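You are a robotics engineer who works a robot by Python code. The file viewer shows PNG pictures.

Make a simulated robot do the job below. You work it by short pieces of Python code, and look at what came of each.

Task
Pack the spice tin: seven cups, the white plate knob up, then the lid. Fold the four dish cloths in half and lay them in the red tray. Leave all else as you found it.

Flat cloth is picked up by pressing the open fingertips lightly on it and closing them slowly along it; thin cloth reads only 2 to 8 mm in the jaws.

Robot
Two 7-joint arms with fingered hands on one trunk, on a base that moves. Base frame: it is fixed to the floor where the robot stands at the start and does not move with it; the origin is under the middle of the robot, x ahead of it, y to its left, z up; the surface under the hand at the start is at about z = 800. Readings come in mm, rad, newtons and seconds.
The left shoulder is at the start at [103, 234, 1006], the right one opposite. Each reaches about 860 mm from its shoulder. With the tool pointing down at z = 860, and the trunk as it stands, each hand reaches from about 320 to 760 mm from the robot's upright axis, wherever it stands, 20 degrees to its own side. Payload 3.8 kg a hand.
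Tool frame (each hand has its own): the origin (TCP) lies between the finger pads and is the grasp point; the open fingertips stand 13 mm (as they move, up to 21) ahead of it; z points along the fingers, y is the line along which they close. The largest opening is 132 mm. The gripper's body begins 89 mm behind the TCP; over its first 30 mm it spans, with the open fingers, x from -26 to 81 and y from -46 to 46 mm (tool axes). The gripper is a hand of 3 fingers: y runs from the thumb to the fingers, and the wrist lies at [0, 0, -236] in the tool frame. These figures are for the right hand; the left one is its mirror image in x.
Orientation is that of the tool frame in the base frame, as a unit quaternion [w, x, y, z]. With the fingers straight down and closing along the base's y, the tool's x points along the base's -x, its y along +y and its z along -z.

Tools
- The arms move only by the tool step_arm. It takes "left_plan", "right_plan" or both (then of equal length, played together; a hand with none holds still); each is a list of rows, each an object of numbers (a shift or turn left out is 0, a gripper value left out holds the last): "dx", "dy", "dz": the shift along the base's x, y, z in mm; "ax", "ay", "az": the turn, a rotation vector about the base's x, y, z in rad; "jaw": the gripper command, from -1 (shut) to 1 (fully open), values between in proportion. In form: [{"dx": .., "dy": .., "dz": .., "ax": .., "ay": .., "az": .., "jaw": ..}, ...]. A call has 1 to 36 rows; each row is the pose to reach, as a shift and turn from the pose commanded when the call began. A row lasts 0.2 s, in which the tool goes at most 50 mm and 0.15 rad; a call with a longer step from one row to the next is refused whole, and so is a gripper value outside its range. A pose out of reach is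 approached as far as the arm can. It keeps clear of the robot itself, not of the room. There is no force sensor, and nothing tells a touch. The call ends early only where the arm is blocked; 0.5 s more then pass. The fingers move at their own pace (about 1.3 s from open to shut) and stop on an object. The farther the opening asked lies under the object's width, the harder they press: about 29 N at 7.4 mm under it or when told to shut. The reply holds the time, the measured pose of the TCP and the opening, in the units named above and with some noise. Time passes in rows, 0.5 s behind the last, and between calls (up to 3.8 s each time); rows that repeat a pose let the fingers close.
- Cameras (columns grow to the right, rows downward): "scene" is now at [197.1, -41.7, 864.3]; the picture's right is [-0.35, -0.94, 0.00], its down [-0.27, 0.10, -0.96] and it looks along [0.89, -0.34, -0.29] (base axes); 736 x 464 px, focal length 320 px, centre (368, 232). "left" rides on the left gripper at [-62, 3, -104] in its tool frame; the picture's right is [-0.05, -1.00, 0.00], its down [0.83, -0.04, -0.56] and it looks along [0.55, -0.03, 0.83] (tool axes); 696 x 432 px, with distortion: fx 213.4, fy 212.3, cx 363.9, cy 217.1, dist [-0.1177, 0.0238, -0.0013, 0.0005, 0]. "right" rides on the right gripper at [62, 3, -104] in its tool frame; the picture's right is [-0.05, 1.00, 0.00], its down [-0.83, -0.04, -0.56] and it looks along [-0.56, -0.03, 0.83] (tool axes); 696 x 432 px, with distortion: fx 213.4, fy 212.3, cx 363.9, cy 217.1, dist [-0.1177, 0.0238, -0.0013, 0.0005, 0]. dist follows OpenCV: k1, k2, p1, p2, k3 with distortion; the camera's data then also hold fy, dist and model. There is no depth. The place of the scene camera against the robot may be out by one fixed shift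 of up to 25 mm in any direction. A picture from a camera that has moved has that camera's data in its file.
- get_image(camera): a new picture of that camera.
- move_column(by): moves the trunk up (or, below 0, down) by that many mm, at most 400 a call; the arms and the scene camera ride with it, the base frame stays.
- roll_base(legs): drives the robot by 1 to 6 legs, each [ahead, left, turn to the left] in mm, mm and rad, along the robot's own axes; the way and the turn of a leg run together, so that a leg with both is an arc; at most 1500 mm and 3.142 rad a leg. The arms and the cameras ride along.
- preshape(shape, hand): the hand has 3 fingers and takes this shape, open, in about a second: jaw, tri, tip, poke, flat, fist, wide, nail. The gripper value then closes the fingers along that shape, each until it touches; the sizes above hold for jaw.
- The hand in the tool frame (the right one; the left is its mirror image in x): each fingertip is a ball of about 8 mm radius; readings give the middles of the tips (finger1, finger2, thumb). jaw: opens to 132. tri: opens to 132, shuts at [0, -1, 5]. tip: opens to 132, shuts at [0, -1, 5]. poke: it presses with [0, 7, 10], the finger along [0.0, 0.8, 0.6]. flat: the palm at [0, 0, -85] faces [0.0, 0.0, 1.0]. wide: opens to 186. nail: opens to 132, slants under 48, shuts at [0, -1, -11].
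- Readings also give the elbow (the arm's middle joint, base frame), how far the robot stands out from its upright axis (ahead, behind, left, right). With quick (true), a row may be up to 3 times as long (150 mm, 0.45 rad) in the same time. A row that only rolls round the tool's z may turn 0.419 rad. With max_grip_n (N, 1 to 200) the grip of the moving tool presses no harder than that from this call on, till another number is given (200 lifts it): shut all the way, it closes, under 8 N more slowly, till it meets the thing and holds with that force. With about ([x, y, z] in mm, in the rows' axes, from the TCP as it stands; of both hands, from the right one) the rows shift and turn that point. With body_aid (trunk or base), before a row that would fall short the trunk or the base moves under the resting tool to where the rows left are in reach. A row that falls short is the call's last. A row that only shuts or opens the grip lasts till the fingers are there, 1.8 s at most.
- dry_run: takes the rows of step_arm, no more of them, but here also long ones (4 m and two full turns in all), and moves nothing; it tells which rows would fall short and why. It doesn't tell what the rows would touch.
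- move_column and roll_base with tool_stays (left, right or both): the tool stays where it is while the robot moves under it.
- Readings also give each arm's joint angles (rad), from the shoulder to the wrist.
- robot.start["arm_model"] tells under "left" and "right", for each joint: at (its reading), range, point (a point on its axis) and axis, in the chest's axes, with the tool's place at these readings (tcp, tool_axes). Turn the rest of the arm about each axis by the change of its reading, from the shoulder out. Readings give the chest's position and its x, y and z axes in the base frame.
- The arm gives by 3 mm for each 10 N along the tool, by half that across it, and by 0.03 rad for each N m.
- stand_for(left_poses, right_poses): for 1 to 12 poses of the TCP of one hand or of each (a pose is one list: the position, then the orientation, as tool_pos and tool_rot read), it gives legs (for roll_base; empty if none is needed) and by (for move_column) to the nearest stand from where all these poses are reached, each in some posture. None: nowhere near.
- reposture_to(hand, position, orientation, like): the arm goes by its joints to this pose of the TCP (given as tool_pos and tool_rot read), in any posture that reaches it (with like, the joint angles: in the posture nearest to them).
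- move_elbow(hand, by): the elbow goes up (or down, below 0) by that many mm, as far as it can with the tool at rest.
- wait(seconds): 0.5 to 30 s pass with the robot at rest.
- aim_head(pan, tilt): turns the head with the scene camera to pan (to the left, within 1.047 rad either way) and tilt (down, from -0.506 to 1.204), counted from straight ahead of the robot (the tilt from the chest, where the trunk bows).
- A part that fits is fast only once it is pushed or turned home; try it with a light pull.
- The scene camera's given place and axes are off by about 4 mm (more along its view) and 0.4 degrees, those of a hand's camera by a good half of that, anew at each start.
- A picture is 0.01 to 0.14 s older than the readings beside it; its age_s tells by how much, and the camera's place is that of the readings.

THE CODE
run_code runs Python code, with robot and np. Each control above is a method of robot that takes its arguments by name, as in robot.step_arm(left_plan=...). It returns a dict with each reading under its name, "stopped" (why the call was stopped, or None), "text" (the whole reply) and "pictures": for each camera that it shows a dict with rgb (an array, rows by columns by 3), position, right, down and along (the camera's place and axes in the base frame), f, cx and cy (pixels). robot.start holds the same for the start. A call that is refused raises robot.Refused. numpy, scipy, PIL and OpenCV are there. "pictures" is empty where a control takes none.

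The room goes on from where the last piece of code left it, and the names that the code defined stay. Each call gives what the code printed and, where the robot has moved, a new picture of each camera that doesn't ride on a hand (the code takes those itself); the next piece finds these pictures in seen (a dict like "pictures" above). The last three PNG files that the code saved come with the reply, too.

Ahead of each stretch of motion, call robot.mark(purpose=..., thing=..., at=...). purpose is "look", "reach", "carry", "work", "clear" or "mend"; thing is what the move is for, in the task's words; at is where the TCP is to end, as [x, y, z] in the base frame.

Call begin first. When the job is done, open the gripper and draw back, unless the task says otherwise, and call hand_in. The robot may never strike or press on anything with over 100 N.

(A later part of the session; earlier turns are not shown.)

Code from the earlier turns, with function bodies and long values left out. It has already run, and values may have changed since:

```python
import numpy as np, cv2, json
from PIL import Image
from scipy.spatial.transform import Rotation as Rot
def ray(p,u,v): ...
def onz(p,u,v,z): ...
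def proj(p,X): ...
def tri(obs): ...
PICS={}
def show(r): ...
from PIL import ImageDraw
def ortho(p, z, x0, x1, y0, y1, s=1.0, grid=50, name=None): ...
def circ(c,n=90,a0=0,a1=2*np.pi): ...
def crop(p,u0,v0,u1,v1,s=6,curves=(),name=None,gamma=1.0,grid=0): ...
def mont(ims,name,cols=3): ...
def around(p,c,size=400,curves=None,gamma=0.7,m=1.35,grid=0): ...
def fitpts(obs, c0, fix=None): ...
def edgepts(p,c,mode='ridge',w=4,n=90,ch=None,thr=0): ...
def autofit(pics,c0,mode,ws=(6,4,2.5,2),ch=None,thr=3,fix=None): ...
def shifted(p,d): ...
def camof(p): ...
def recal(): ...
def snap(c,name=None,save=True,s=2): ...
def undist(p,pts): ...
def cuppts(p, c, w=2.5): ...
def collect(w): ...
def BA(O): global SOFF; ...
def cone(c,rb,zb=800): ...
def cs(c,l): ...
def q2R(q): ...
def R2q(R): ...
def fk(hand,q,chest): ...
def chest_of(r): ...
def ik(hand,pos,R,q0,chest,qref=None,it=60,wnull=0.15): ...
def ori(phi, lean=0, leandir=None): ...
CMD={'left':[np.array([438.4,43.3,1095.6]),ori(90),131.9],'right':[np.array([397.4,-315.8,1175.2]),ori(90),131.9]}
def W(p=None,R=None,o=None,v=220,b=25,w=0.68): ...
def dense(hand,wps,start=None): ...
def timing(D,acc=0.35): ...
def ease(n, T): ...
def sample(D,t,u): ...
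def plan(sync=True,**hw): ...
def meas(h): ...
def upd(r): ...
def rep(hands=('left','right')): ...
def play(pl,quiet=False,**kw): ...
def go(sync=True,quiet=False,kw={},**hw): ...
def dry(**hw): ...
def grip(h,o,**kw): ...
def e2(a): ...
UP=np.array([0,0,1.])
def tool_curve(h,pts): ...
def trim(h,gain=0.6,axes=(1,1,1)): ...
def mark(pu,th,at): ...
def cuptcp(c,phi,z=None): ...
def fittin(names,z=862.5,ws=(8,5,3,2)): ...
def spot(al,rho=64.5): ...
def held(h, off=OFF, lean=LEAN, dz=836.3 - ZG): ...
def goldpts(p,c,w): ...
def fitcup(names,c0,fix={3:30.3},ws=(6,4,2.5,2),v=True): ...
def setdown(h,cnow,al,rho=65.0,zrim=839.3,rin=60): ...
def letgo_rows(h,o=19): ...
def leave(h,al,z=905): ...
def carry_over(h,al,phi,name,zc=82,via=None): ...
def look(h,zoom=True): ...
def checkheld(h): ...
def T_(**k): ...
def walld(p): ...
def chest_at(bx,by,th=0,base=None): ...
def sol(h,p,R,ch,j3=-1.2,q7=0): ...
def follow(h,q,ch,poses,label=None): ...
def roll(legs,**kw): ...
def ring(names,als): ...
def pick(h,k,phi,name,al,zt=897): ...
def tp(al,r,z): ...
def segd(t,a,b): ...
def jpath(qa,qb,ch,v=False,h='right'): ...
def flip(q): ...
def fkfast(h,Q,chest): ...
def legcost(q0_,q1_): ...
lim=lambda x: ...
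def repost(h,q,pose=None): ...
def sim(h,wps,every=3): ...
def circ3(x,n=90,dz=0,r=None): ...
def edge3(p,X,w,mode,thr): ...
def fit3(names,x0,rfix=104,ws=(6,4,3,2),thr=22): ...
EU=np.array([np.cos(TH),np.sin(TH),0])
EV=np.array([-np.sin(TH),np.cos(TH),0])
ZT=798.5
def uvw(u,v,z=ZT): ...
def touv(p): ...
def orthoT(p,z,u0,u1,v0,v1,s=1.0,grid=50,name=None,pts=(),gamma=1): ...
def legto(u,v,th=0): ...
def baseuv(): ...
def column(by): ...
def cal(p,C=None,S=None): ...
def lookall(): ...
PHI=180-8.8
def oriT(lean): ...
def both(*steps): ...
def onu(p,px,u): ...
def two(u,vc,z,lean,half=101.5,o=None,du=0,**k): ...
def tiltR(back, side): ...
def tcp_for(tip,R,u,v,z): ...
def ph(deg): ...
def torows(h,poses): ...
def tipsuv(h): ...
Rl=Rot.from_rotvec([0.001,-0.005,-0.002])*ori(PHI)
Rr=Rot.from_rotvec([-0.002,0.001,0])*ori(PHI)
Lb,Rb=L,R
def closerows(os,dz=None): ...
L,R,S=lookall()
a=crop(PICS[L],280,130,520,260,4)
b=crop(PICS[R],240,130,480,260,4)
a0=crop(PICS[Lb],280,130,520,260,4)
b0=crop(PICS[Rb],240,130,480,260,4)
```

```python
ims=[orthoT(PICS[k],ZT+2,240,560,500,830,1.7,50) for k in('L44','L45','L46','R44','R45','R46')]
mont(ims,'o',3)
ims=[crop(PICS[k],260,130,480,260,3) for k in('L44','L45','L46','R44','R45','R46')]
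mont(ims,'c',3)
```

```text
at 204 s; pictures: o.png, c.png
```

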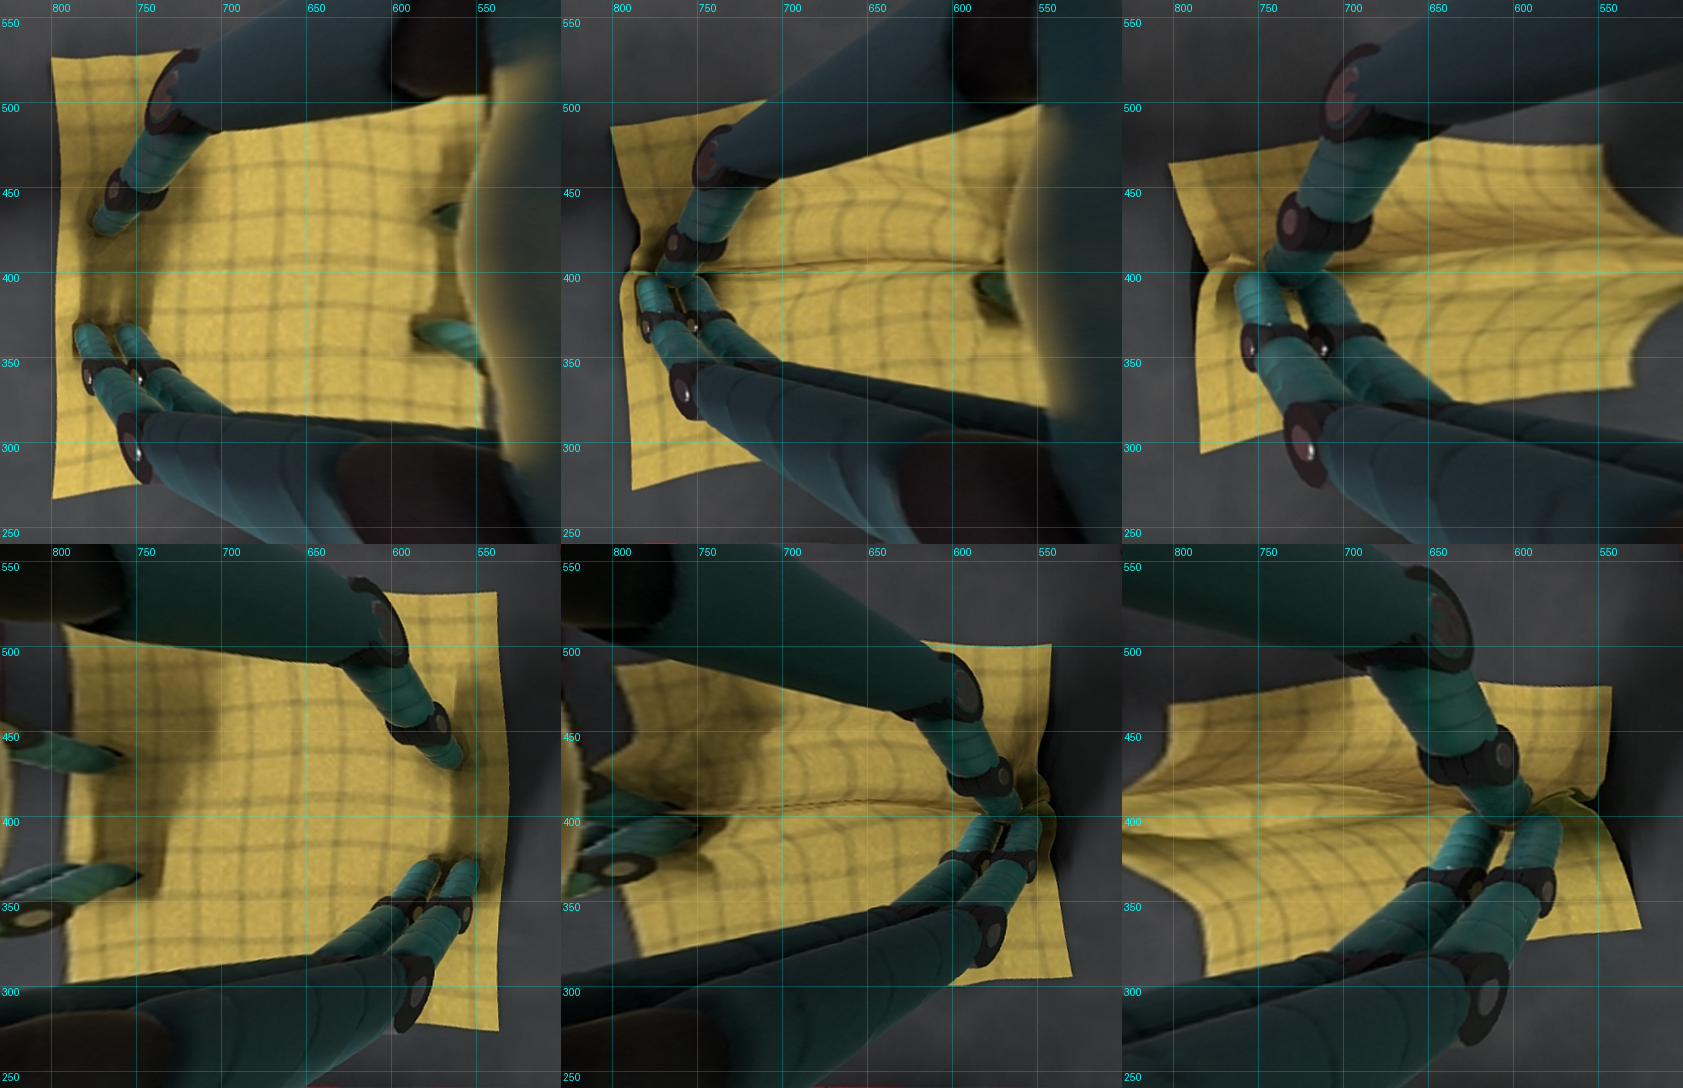

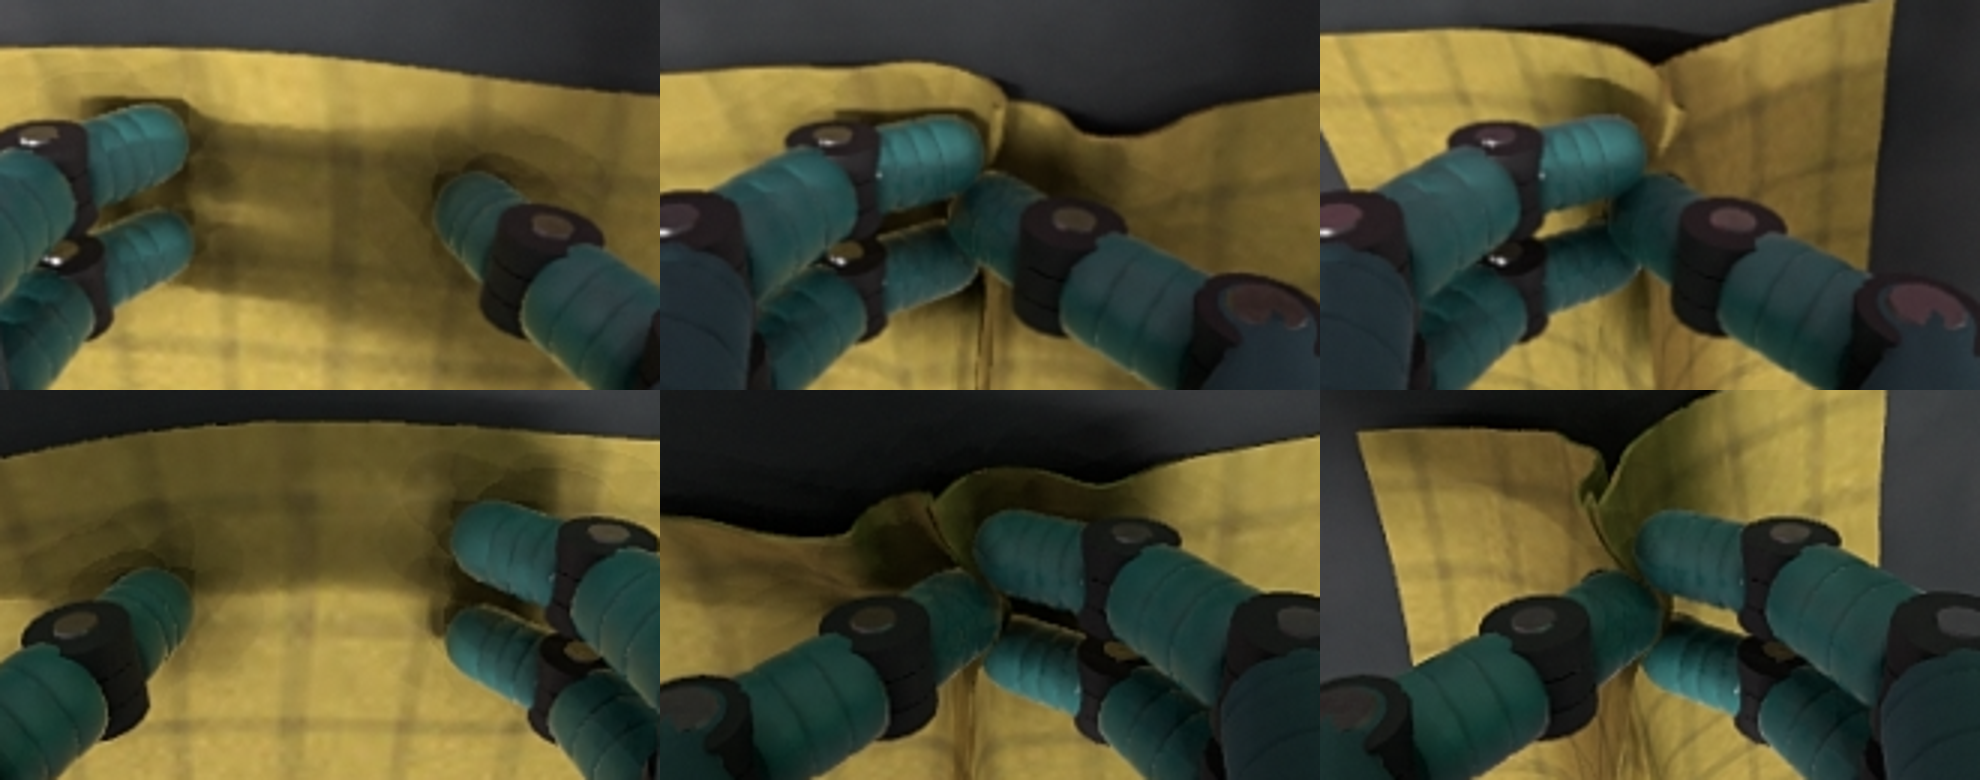

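```python
mark('mend','green dish cloth: seat the thumbs for an even pinch',uvw(720,645,811))
def tiltT(R,deg): return Rot.from_rotvec(EV*np.radians(deg))*R     # + = thumb (far) side lower
print(tiltT(ori(PHI),0.6).apply([0,-1,0]))
pl={}
for h,dg,dz in(('left',0.55,-1.2),('right',0.6,-1.5)):
    p,Rr_,o=CMD[h]
    pl[h]=[(p,Rr_,26),(p,Rr_,32),(p,Rr_,37),(p+UP*dz,tiltT(Rr_,dg),37)]
play(pl)
print(tipsuv('left'),tipsuv('right'))
L,R,S=lookall(); print(PICS[L]['right'][2],PICS[R]['right'][2])
ims=[orthoT(PICS[k],ZT+2,560,880,490,810,2,50) for k in(Lb,Rb,L,R)]
mont(ims,'o',2)
```

```text
[ 0.9882 -0.153  -0.0105]
left pos [832.1 627.6 813.7] err [ 0.6 -1.6  3.3] rerr [0.002 0.002 0.003] open 36.6 elbow [625.6, 839.8, 1069.6] q [1.752, 0.585, -1.19, 0.958, -1.712, 1.536, 0.738] tips [[-12.1, 24.2, 4.6], [11.8, 24.8, 5.0], [0.0, -24.9, 3.4]]
right pos [791.8 424.6 815.9] err [ 0.8 -1.4  6.8] rerr [-0.002 -0.005  0.001] open 39.4 elbow [534.1, 277.0, 1060.2] q [1.719, 0.627, -1.154, 1.04, 1.407, -1.553, -2.377] tips [[12.7, 26.3, 4.9], [-11.9, 26.4, 5.9], [-0.7, -29.3, 3.9]]
t 207.2 stopped None out [701.0, 280.0, 347.0, 364.0] chest [222.9, 621.2, 1105.8] base [190.8, 625.3, -0.154]
[[702.0494 759.6113 809.3233]
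 [701.4628 735.7126 808.8395]
 [751.1652 747.5418 810.1165]] [[691.2042 528.002  811.1841]
 [691.0815 552.5985 810.1046]
 [746.7994 541.4434 811.8389]]
-0.007285249920240591 0.013533135554228437
at 208 s; pictures: scene, o.png
```

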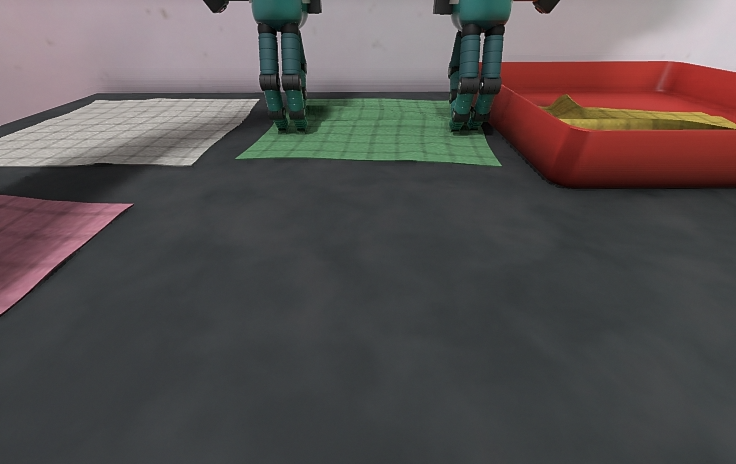

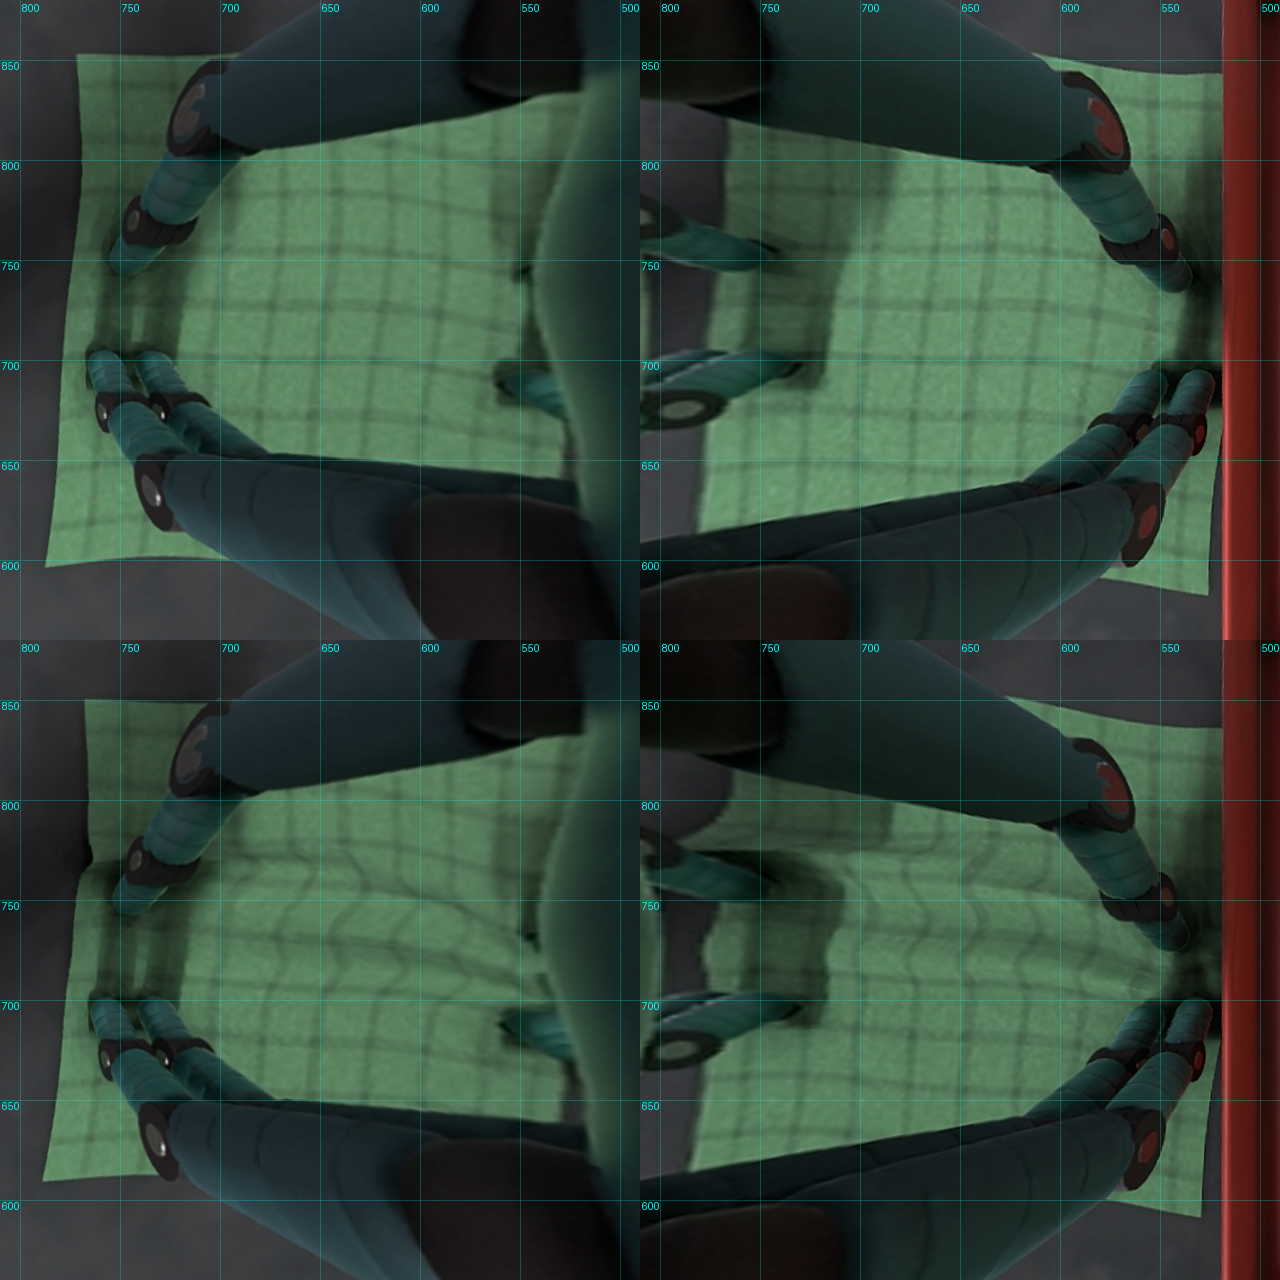

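```python
L2,R2,S2=lookall()
print(PICS[R2].get('age_s'),PICS[R].get('age_s'))
ims=[crop(PICS[k],260,130,500,270,4) for k in(Lb,Rb,L2,R2)]
mont(ims,'c',2)
ims=[orthoT(PICS[k],ZT+2,560,880,490,810,2.6,50) for k in(L2,R2)]
mont(ims,'o',2)
rep()
crop(PICS[S2],220,60,520,180,5,name='s')
```

```text
0.037 0.037
left pos [832.1 627.6 813.7] err [ 0.6 -1.6  3.3] rerr [0.002 0.002 0.003] open 36.6 elbow [625.6, 839.8, 1069.6] q [1.752, 0.585, -1.19, 0.958, -1.712, 1.536, 0.738] tips [[-12.1, 24.2, 4.6], [11.8, 24.8, 5.0], [0.0, -24.9, 3.4]]
right pos [791.8 424.6 815.9] err [ 0.8 -1.4  6.8] rerr [-0.002 -0.005  0.001] open 39.4 elbow [534.1, 277.0, 1060.2] q [1.719, 0.627, -1.154, 1.04, 1.407, -1.553, -2.377] tips [[12.7, 26.3, 4.9], [-11.9, 26.4, 5.9], [-0.7, -29.3, 3.9]]
t 207.2 stopped None out [701.0, 280.0, 347.0, 364.0] chest [222.9, 621.2, 1105.8] base [190.8, 625.3, -0.154]
at 208 s; pictures: c.png, o.png, s.png
```

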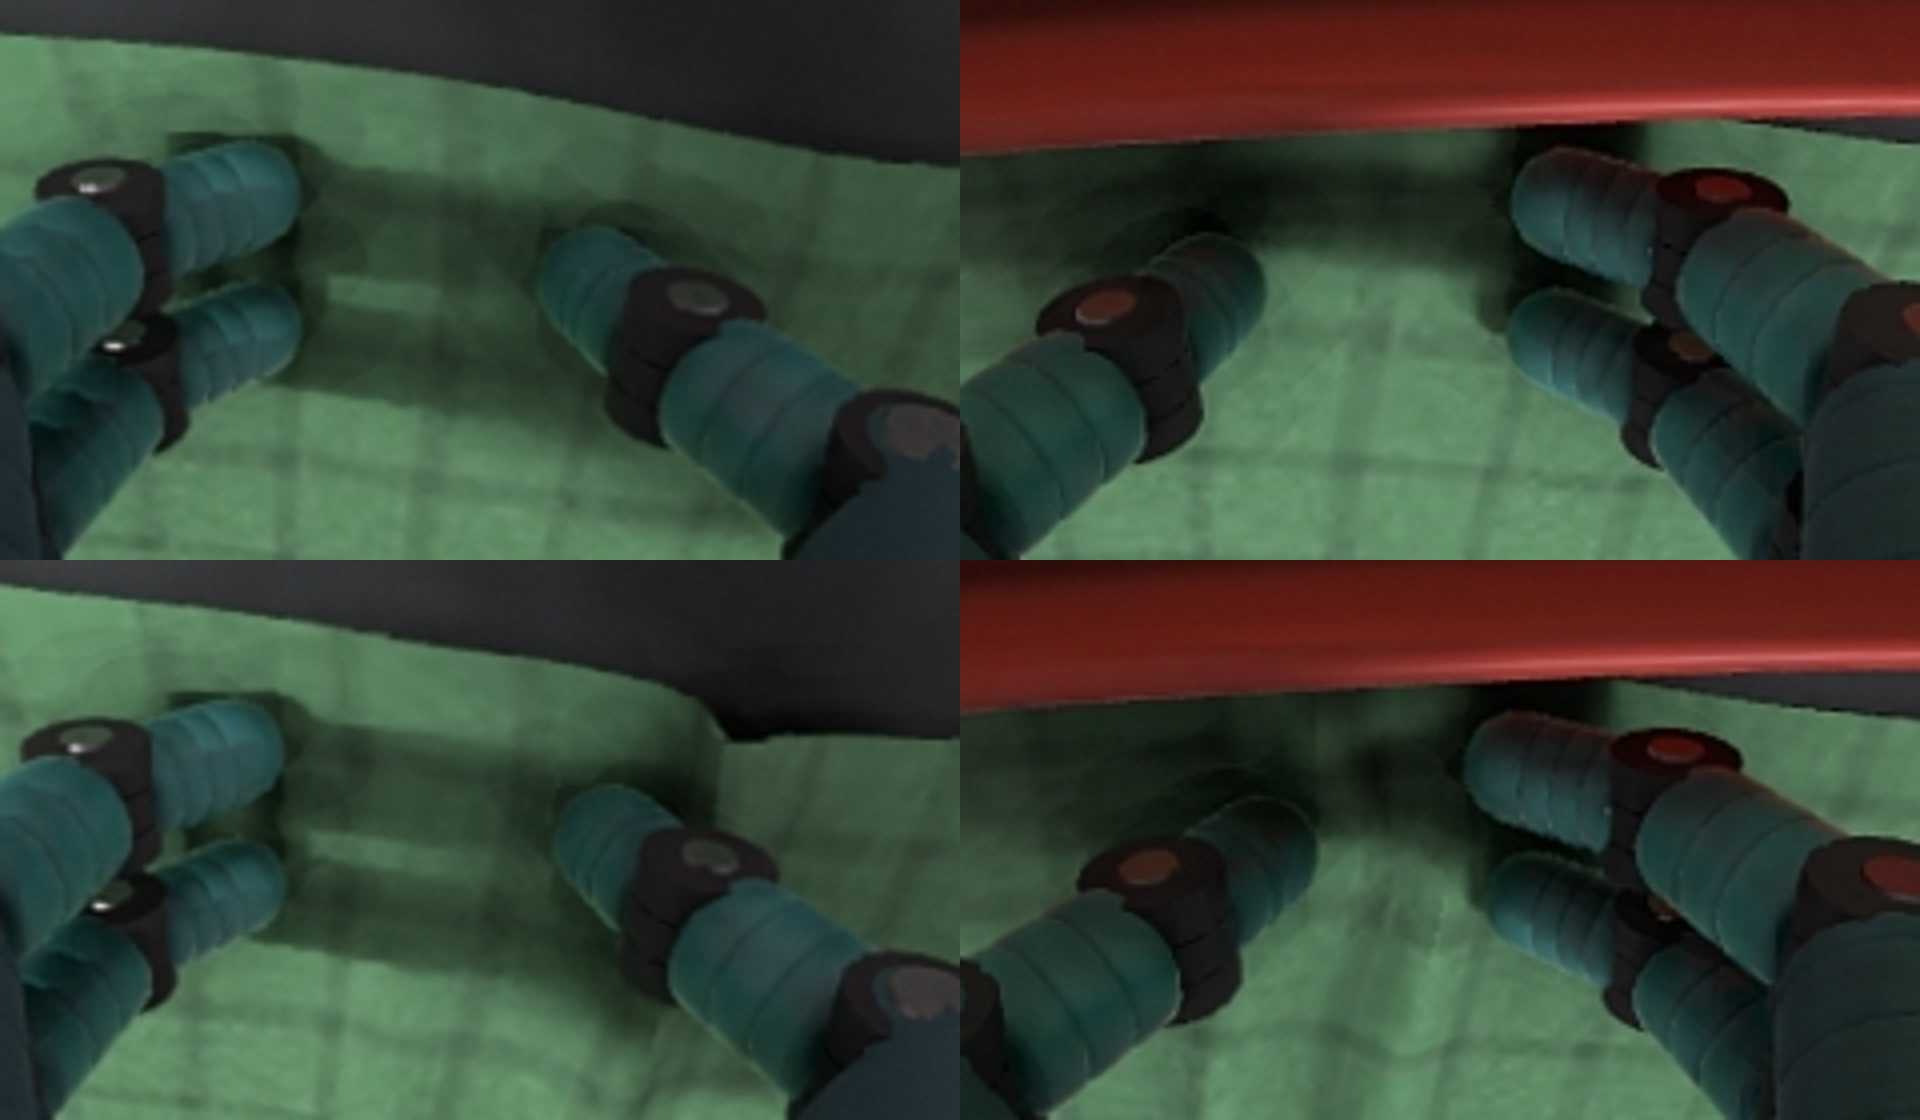

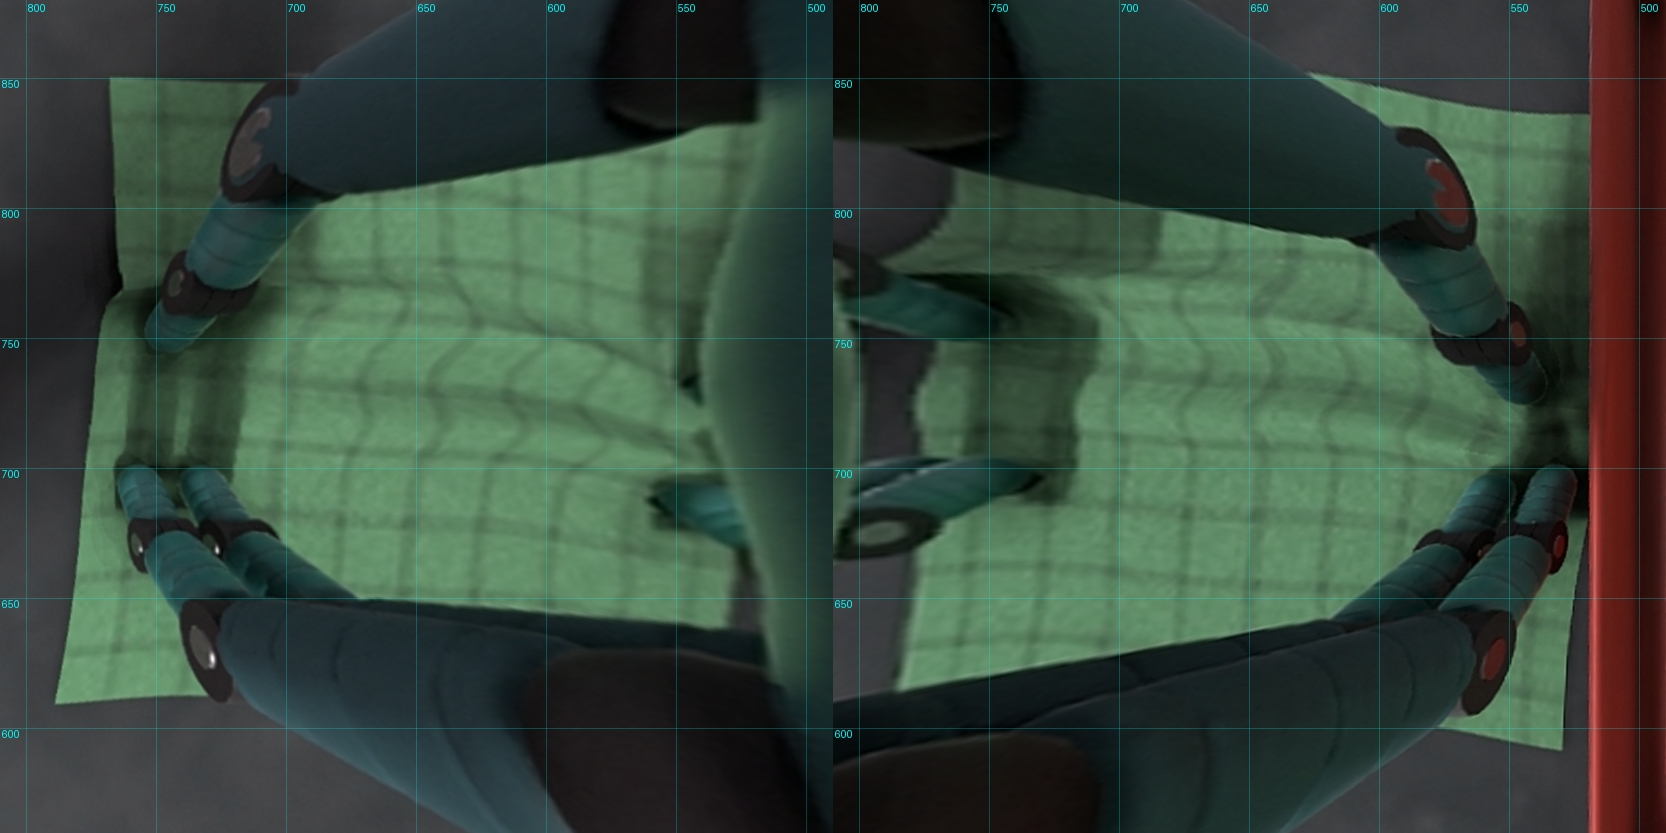

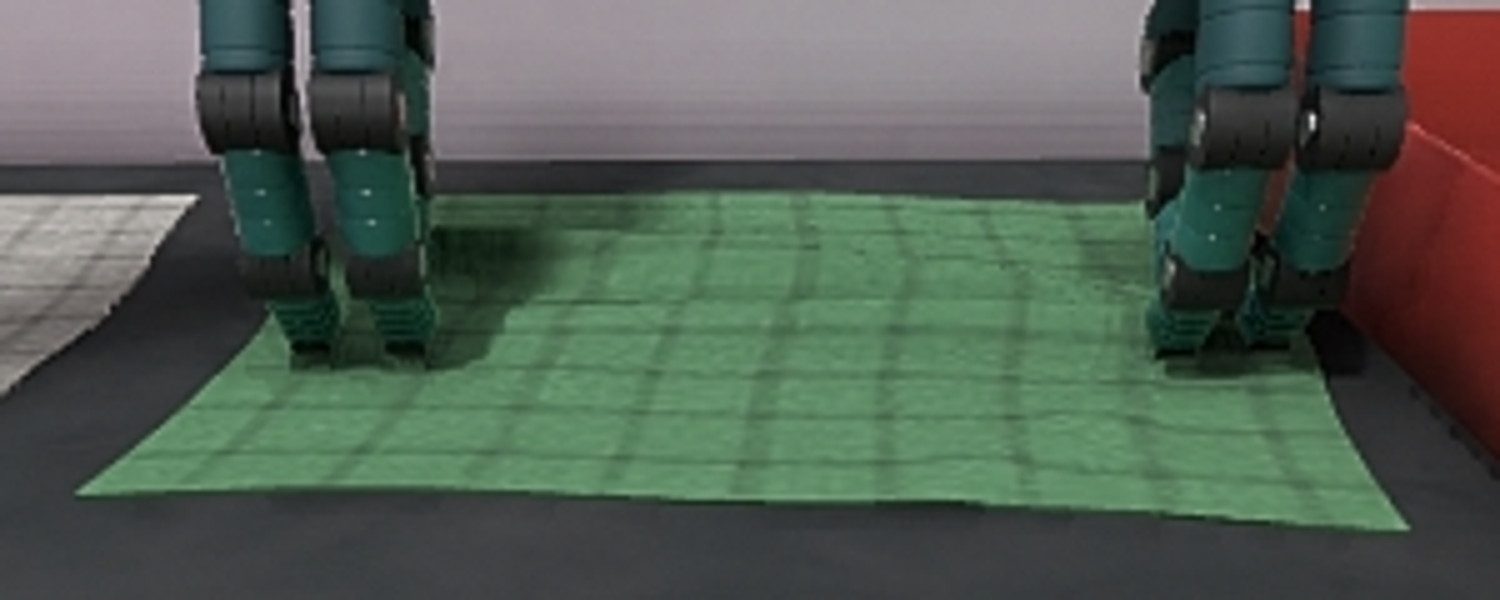

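```python
r=robot.get_image(camera='right'); print(r['text']); print([k for k in r.keys()])
```

```text
taken
['stopped', 'text', 'taken', 'pictures']
at 208 s; pictures: none, as the robot has not moved
```

```python
r=robot.wait(seconds=0.5); upd(r); rep(); print(tipsuv('left'),tipsuv('right'))
L3,R3,S3=lookall()
ims=[crop(PICS[k],260,130,500,270,4) for k in(L3,R3)]
mont(ims,'c',2)
```

```text
left pos [830.8 627.7 815. ] err [-0.7 -1.5  4.6] rerr [0.004 0.004 0.003] open 39.4 elbow [623.1, 837.3, 1066.9] q [1.756, 0.579, -1.19, 0.948, -1.709, 1.539, 0.733] tips [[-11.9, 28.0, 5.8], [11.1, 28.2, 6.5], [-0.4, -30.1, 4.7]]
right pos [788.6 424.  814.3] err [-2.4 -2.   5.2] rerr [-0.001  0.003  0.004] open 26.0 elbow [531.3, 276.2, 1062.0] q [1.717, 0.628, -1.154, 1.049, 1.41, -1.559, -2.374] tips [[12.2, 18.7, 4.2], [-11.8, 22.0, 5.5], [0.1, -18.6, 2.6]]
t 208.4 stopped None out [701.0, 280.0, 345.0, 365.0] chest [221.2, 621.0, 1107.0] base [190.8, 625.3, -0.154]
[[696.9324 759.3202 809.5087]
 [696.7417 736.3239 808.6957]
 [755.0476 747.8566 810.0346]] [[695.7378 527.3719 810.4076]
 [692.335  551.3549 809.0604]
 [733.0133 539.6081 811.4423]]
at 208 s; pictures: scene, c.png
```

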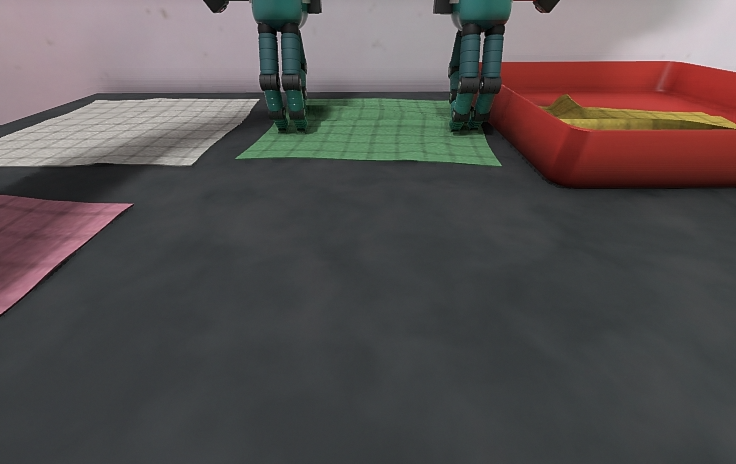

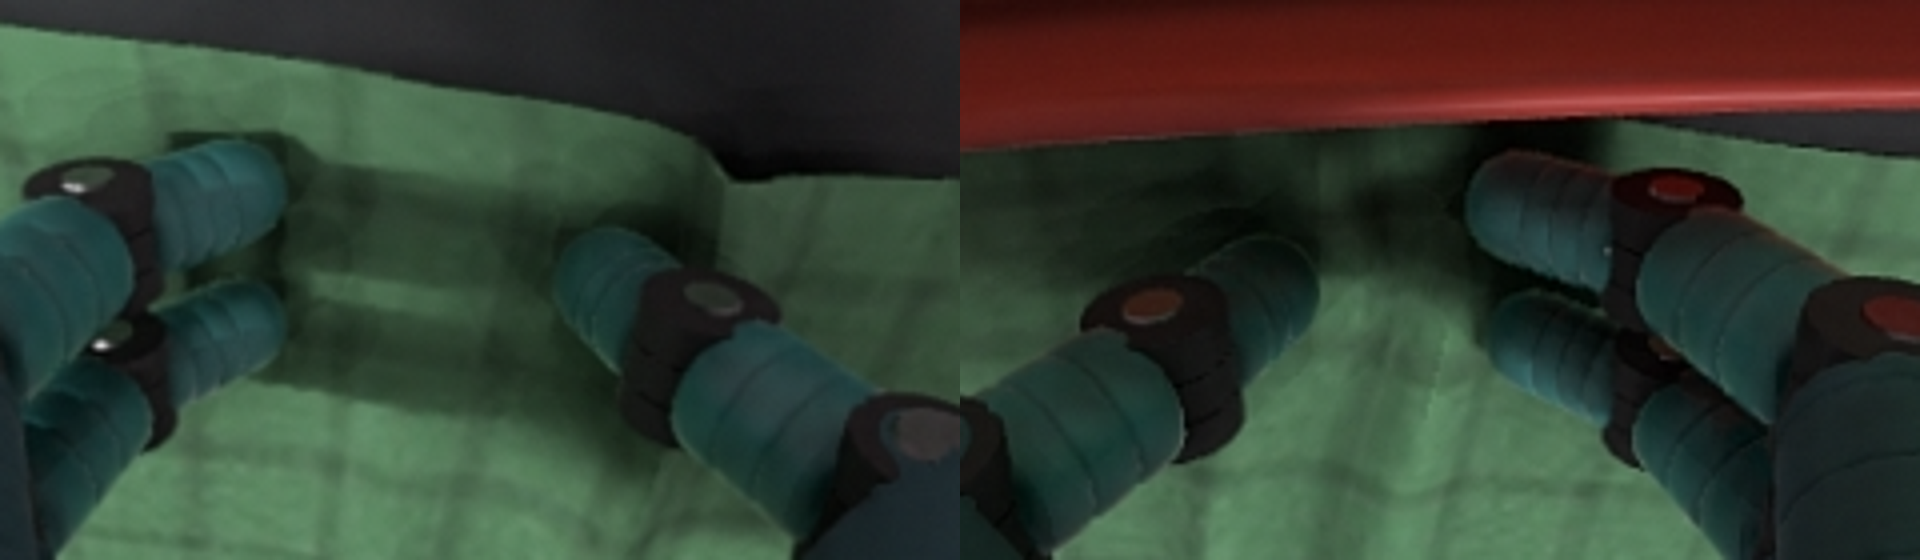

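```python
p,Rl,o=CMD['left']
print(touv(p),p[2])
p1=p+EU*8
play({'left':[(p+UP*9+EU*1,Rl,37),(p+UP*17+EU*6,Rl,37),(p1+UP*12,Rl,37),(p1+UP*5,Rl,37),(p1,Rl,37)]})
print(tipsuv('left'))
L,R,S=lookall(); print(PICS[L]['right'][2],PICS[R]['right'][2])
ims=[orthoT(PICS[k],ZT+2,560,880,490,810,2.6,50) for k in(L,R)]
mont(ims,'o',2)
ims=[crop(PICS[k],260,130,500,270,4) for k in(L,R)]
mont(ims,'c',2)
```

```text
[725.5 749. ] 810.4
left pos [840.8 627.9 815.1] err [ 1.3 -0.1  4.7] rerr [0.005 0.002 0.003] open 37.5 elbow [623.6, 827.9, 1068.3] q [1.766, 0.552, -1.192, 0.878, -1.71, 1.532, 0.693] tips [[-12.4, 27.6, 5.9], [11.1, 28.2, 6.5], [-0.6, -27.7, 4.1]]
t 209.9 stopped None out [709.0, 280.0, 336.0, 365.0] chest [220.9, 621.2, 1107.2] base [190.8, 625.3, -0.154]
[[707.1903 761.5573 809.4905]
 [706.6015 738.0613 808.7421]
 [762.5103 749.7857 810.7938]]
-0.007404181850136786 0.011795305195420725
at 210 s; pictures: scene, o.png, c.png
```

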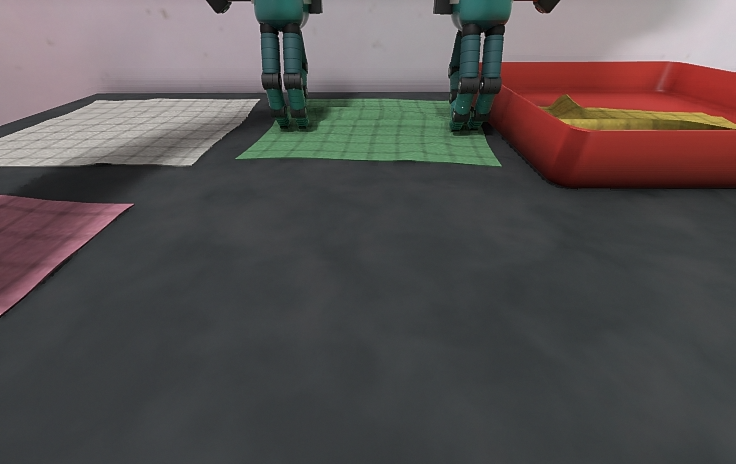

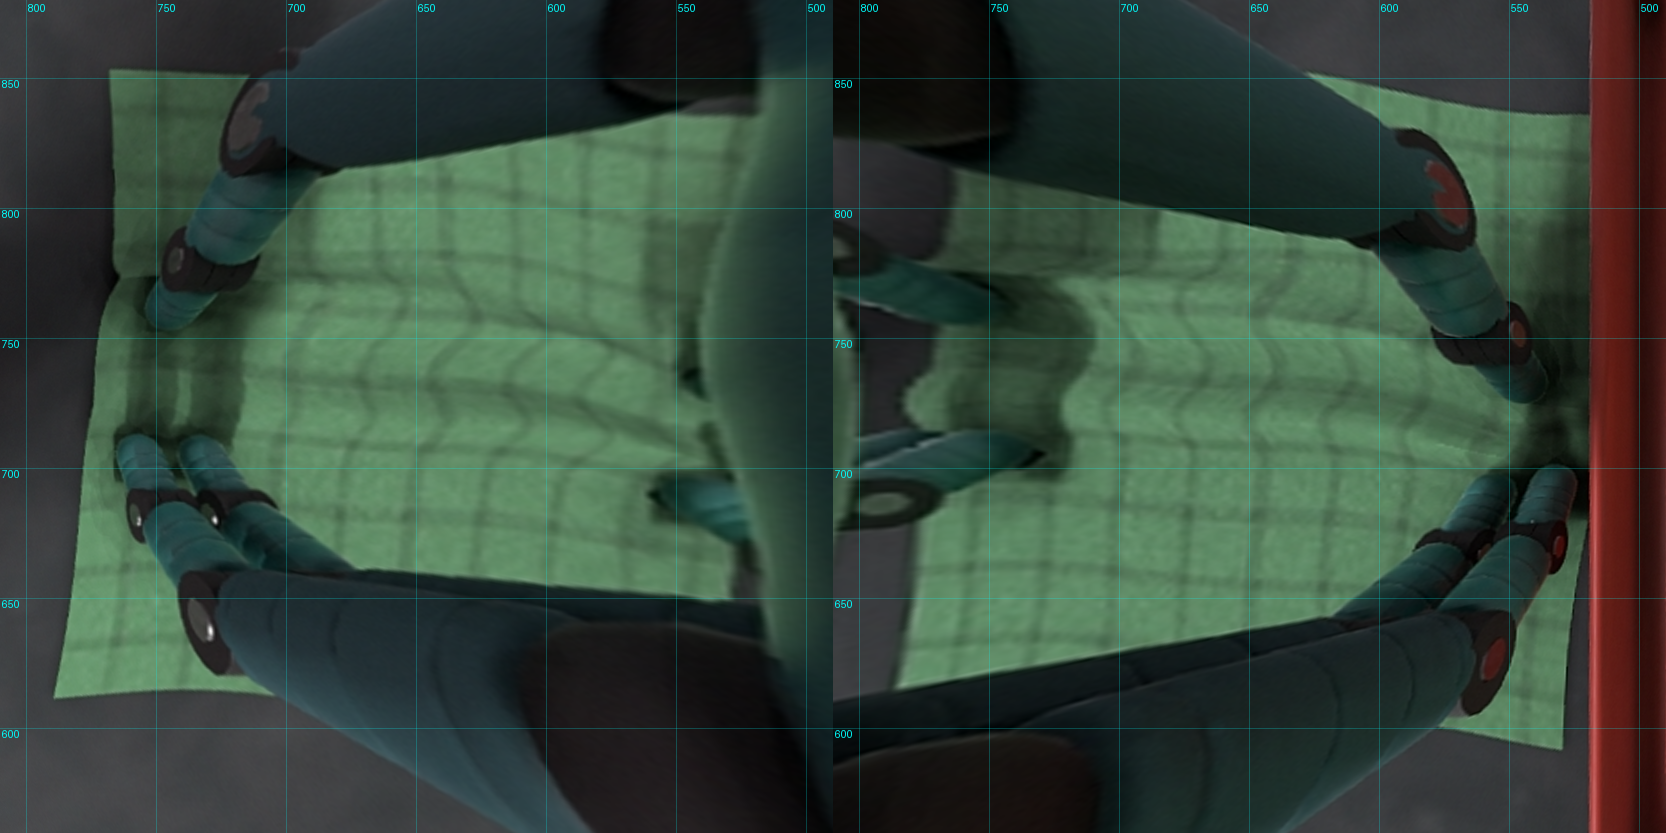

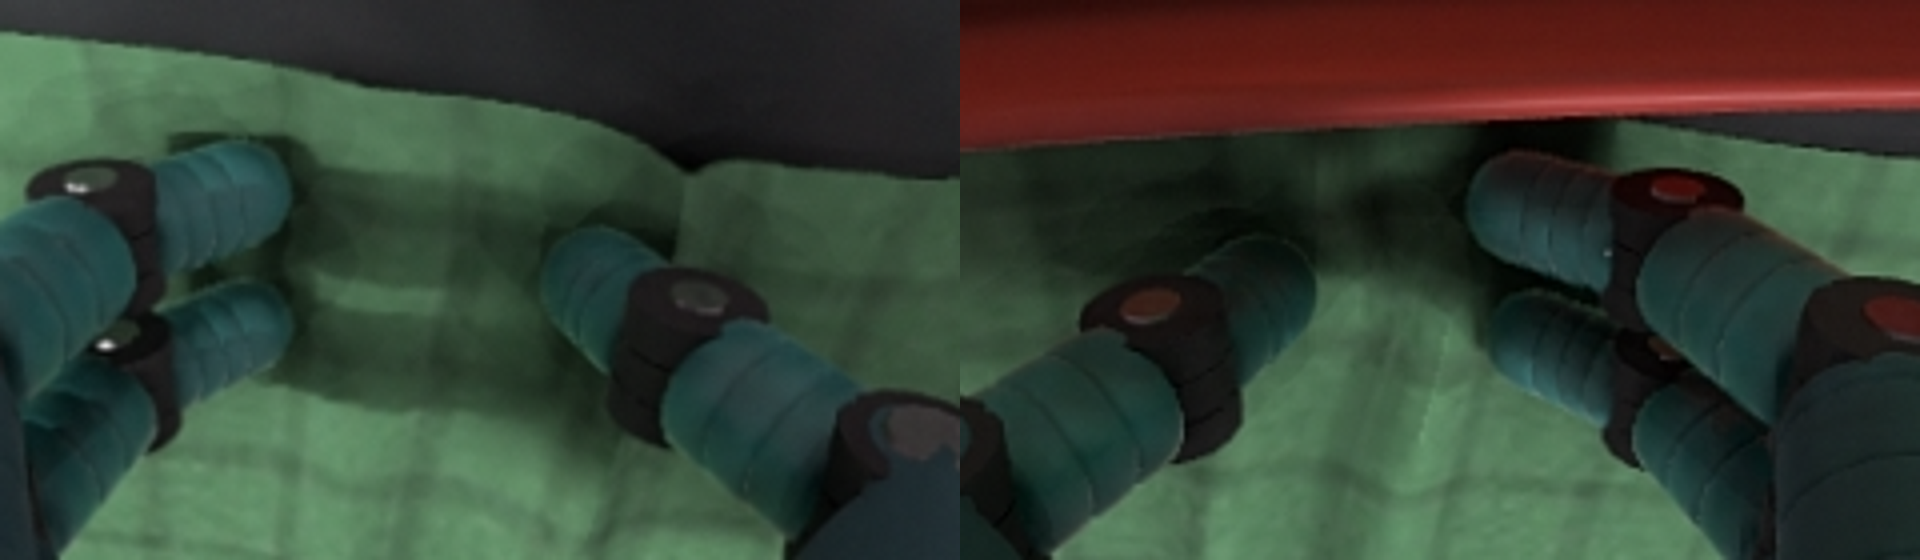

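```python
mark('work','green dish cloth: pinch its midline',uvw(724,645,812))
Lb,Rb=L,R
p,Rl,o=CMD['left']; Rl2=tiltT(Rl,0.1)
play({'left':[(p,Rl2,32),(p,Rl2,27),(p,Rl2,22)]})
L,R,S=lookall(); print(PICS[L]['right'][2],PICS[R]['right'][2])
ims=[orthoT(PICS[k],ZT+2,560,880,490,810,2.6,50) for k in(L,R)]
mont(ims,'o',2)
ims=[crop(PICS[k],260,130,500,270,4) for k in(L,R)]
mont(ims,'c',2)
```

```text
left pos [840.2 625.5 815.2] err [ 0.7 -2.5  4.8] rerr [ 0.001  0.002 -0.   ] open 20.1 elbow [624.5, 827.7, 1067.4] q [1.768, 0.55, -1.192, 0.869, -1.709, 1.532, 0.686] tips [[-12.1, 18.3, 5.6], [12.0, 18.7, 5.8], [-0.1, -21.0, 5.3]]
t 211.2 stopped None out [705.0, 280.0, 334.0, 365.0] chest [221.2, 620.9, 1107.2] base [190.8, 625.3, -0.154]
-0.009005570948296177 0.012275500057922344
at 211 s; pictures: scene, o.png, c.png
```

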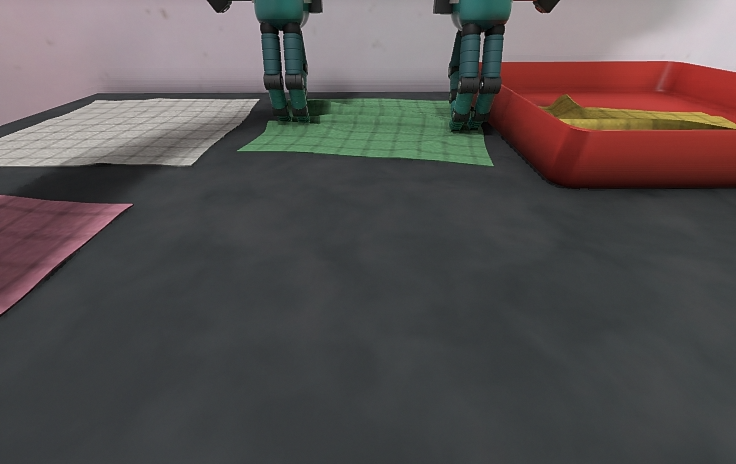

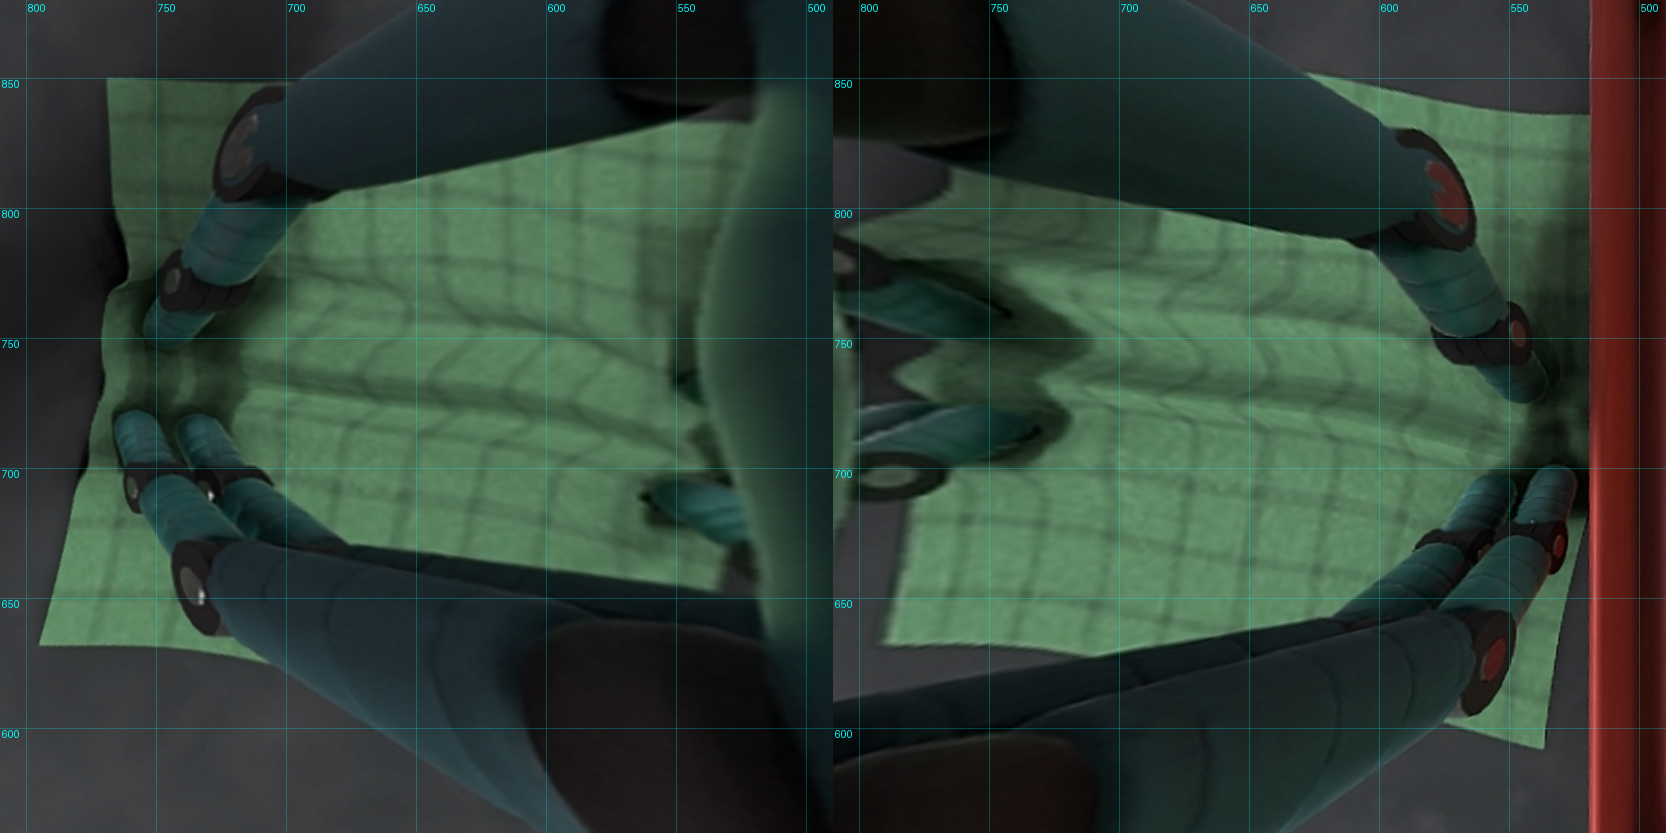

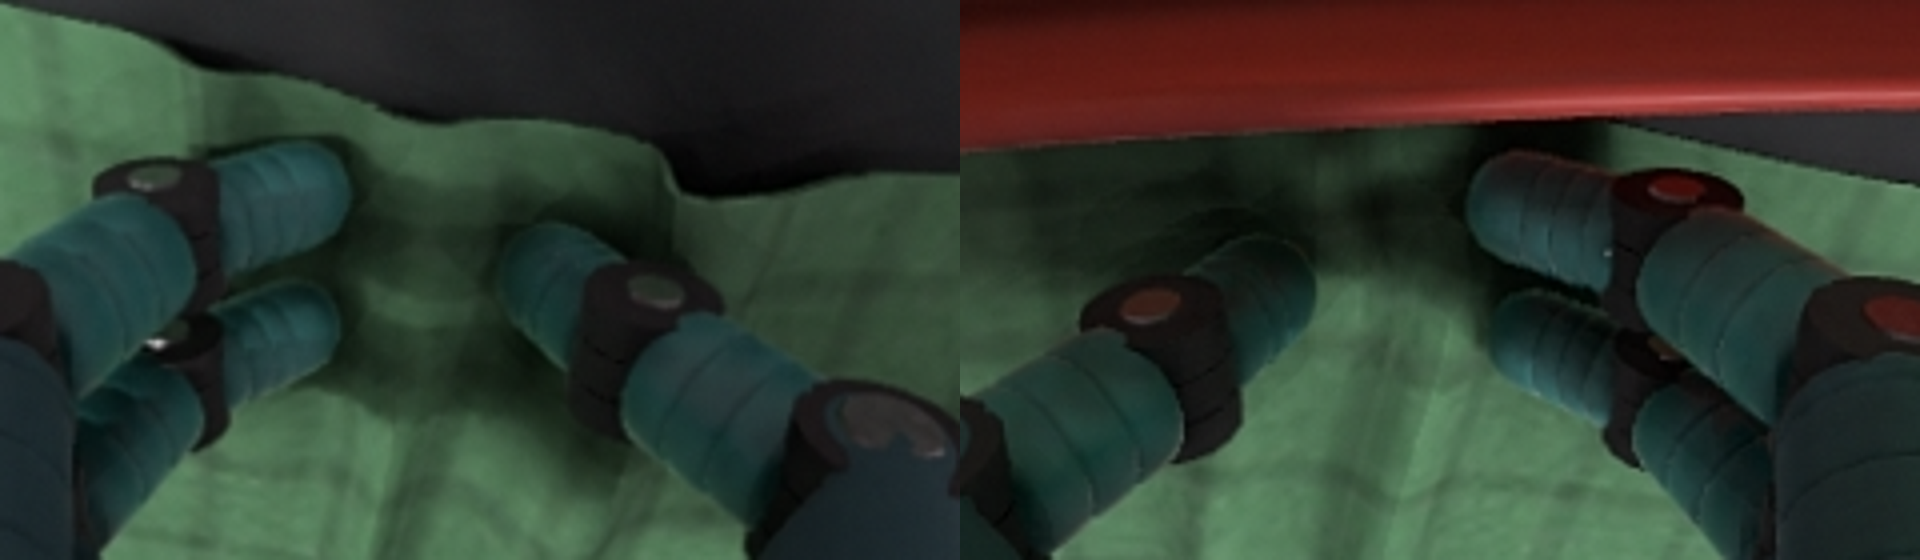

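```python
def enh(I,sig=12):
    a=np.asarray(I.convert('RGB')).astype(np.float32)[...,1]
    b=cv2.GaussianBlur(a,(0,0),sig); c=cv2.GaussianBlur(a,(0,0),1.2)
    return Image.fromarray(np.clip(128+900*(c-b)/(b+15),0,255).astype(np.uint8)).convert('RGB')
def ticks(I,u1,v1,s,u0,v0):
    D=ImageDraw.Draw(I)
    for x in range(int(np.ceil(u0/20)*20),int(u1),20): D.line([(0,(u1-x)*s),(8,(u1-x)*s)],fill=(255,0,0)); D.text((10,(u1-x)*s-5),'%d'%x,fill=(255,0,0))
    for y in range(int(np.ceil(v0/50)*50),int(v1),50): D.text(((v1-y)*s,2),'|%d'%y,fill=(255,0,0))
    return I
ims=[ticks(enh(orthoT(PICS[k],ZT+3,570,870,500,810,3,0)),870,810,3,570,500) for k in('L61','R61',L,R)]
mont(ims,'o',2)
crop(PICS[S],220,60,520,180,5,name='s')
```

```text
at 211 s; pictures: o.png, s.png
```

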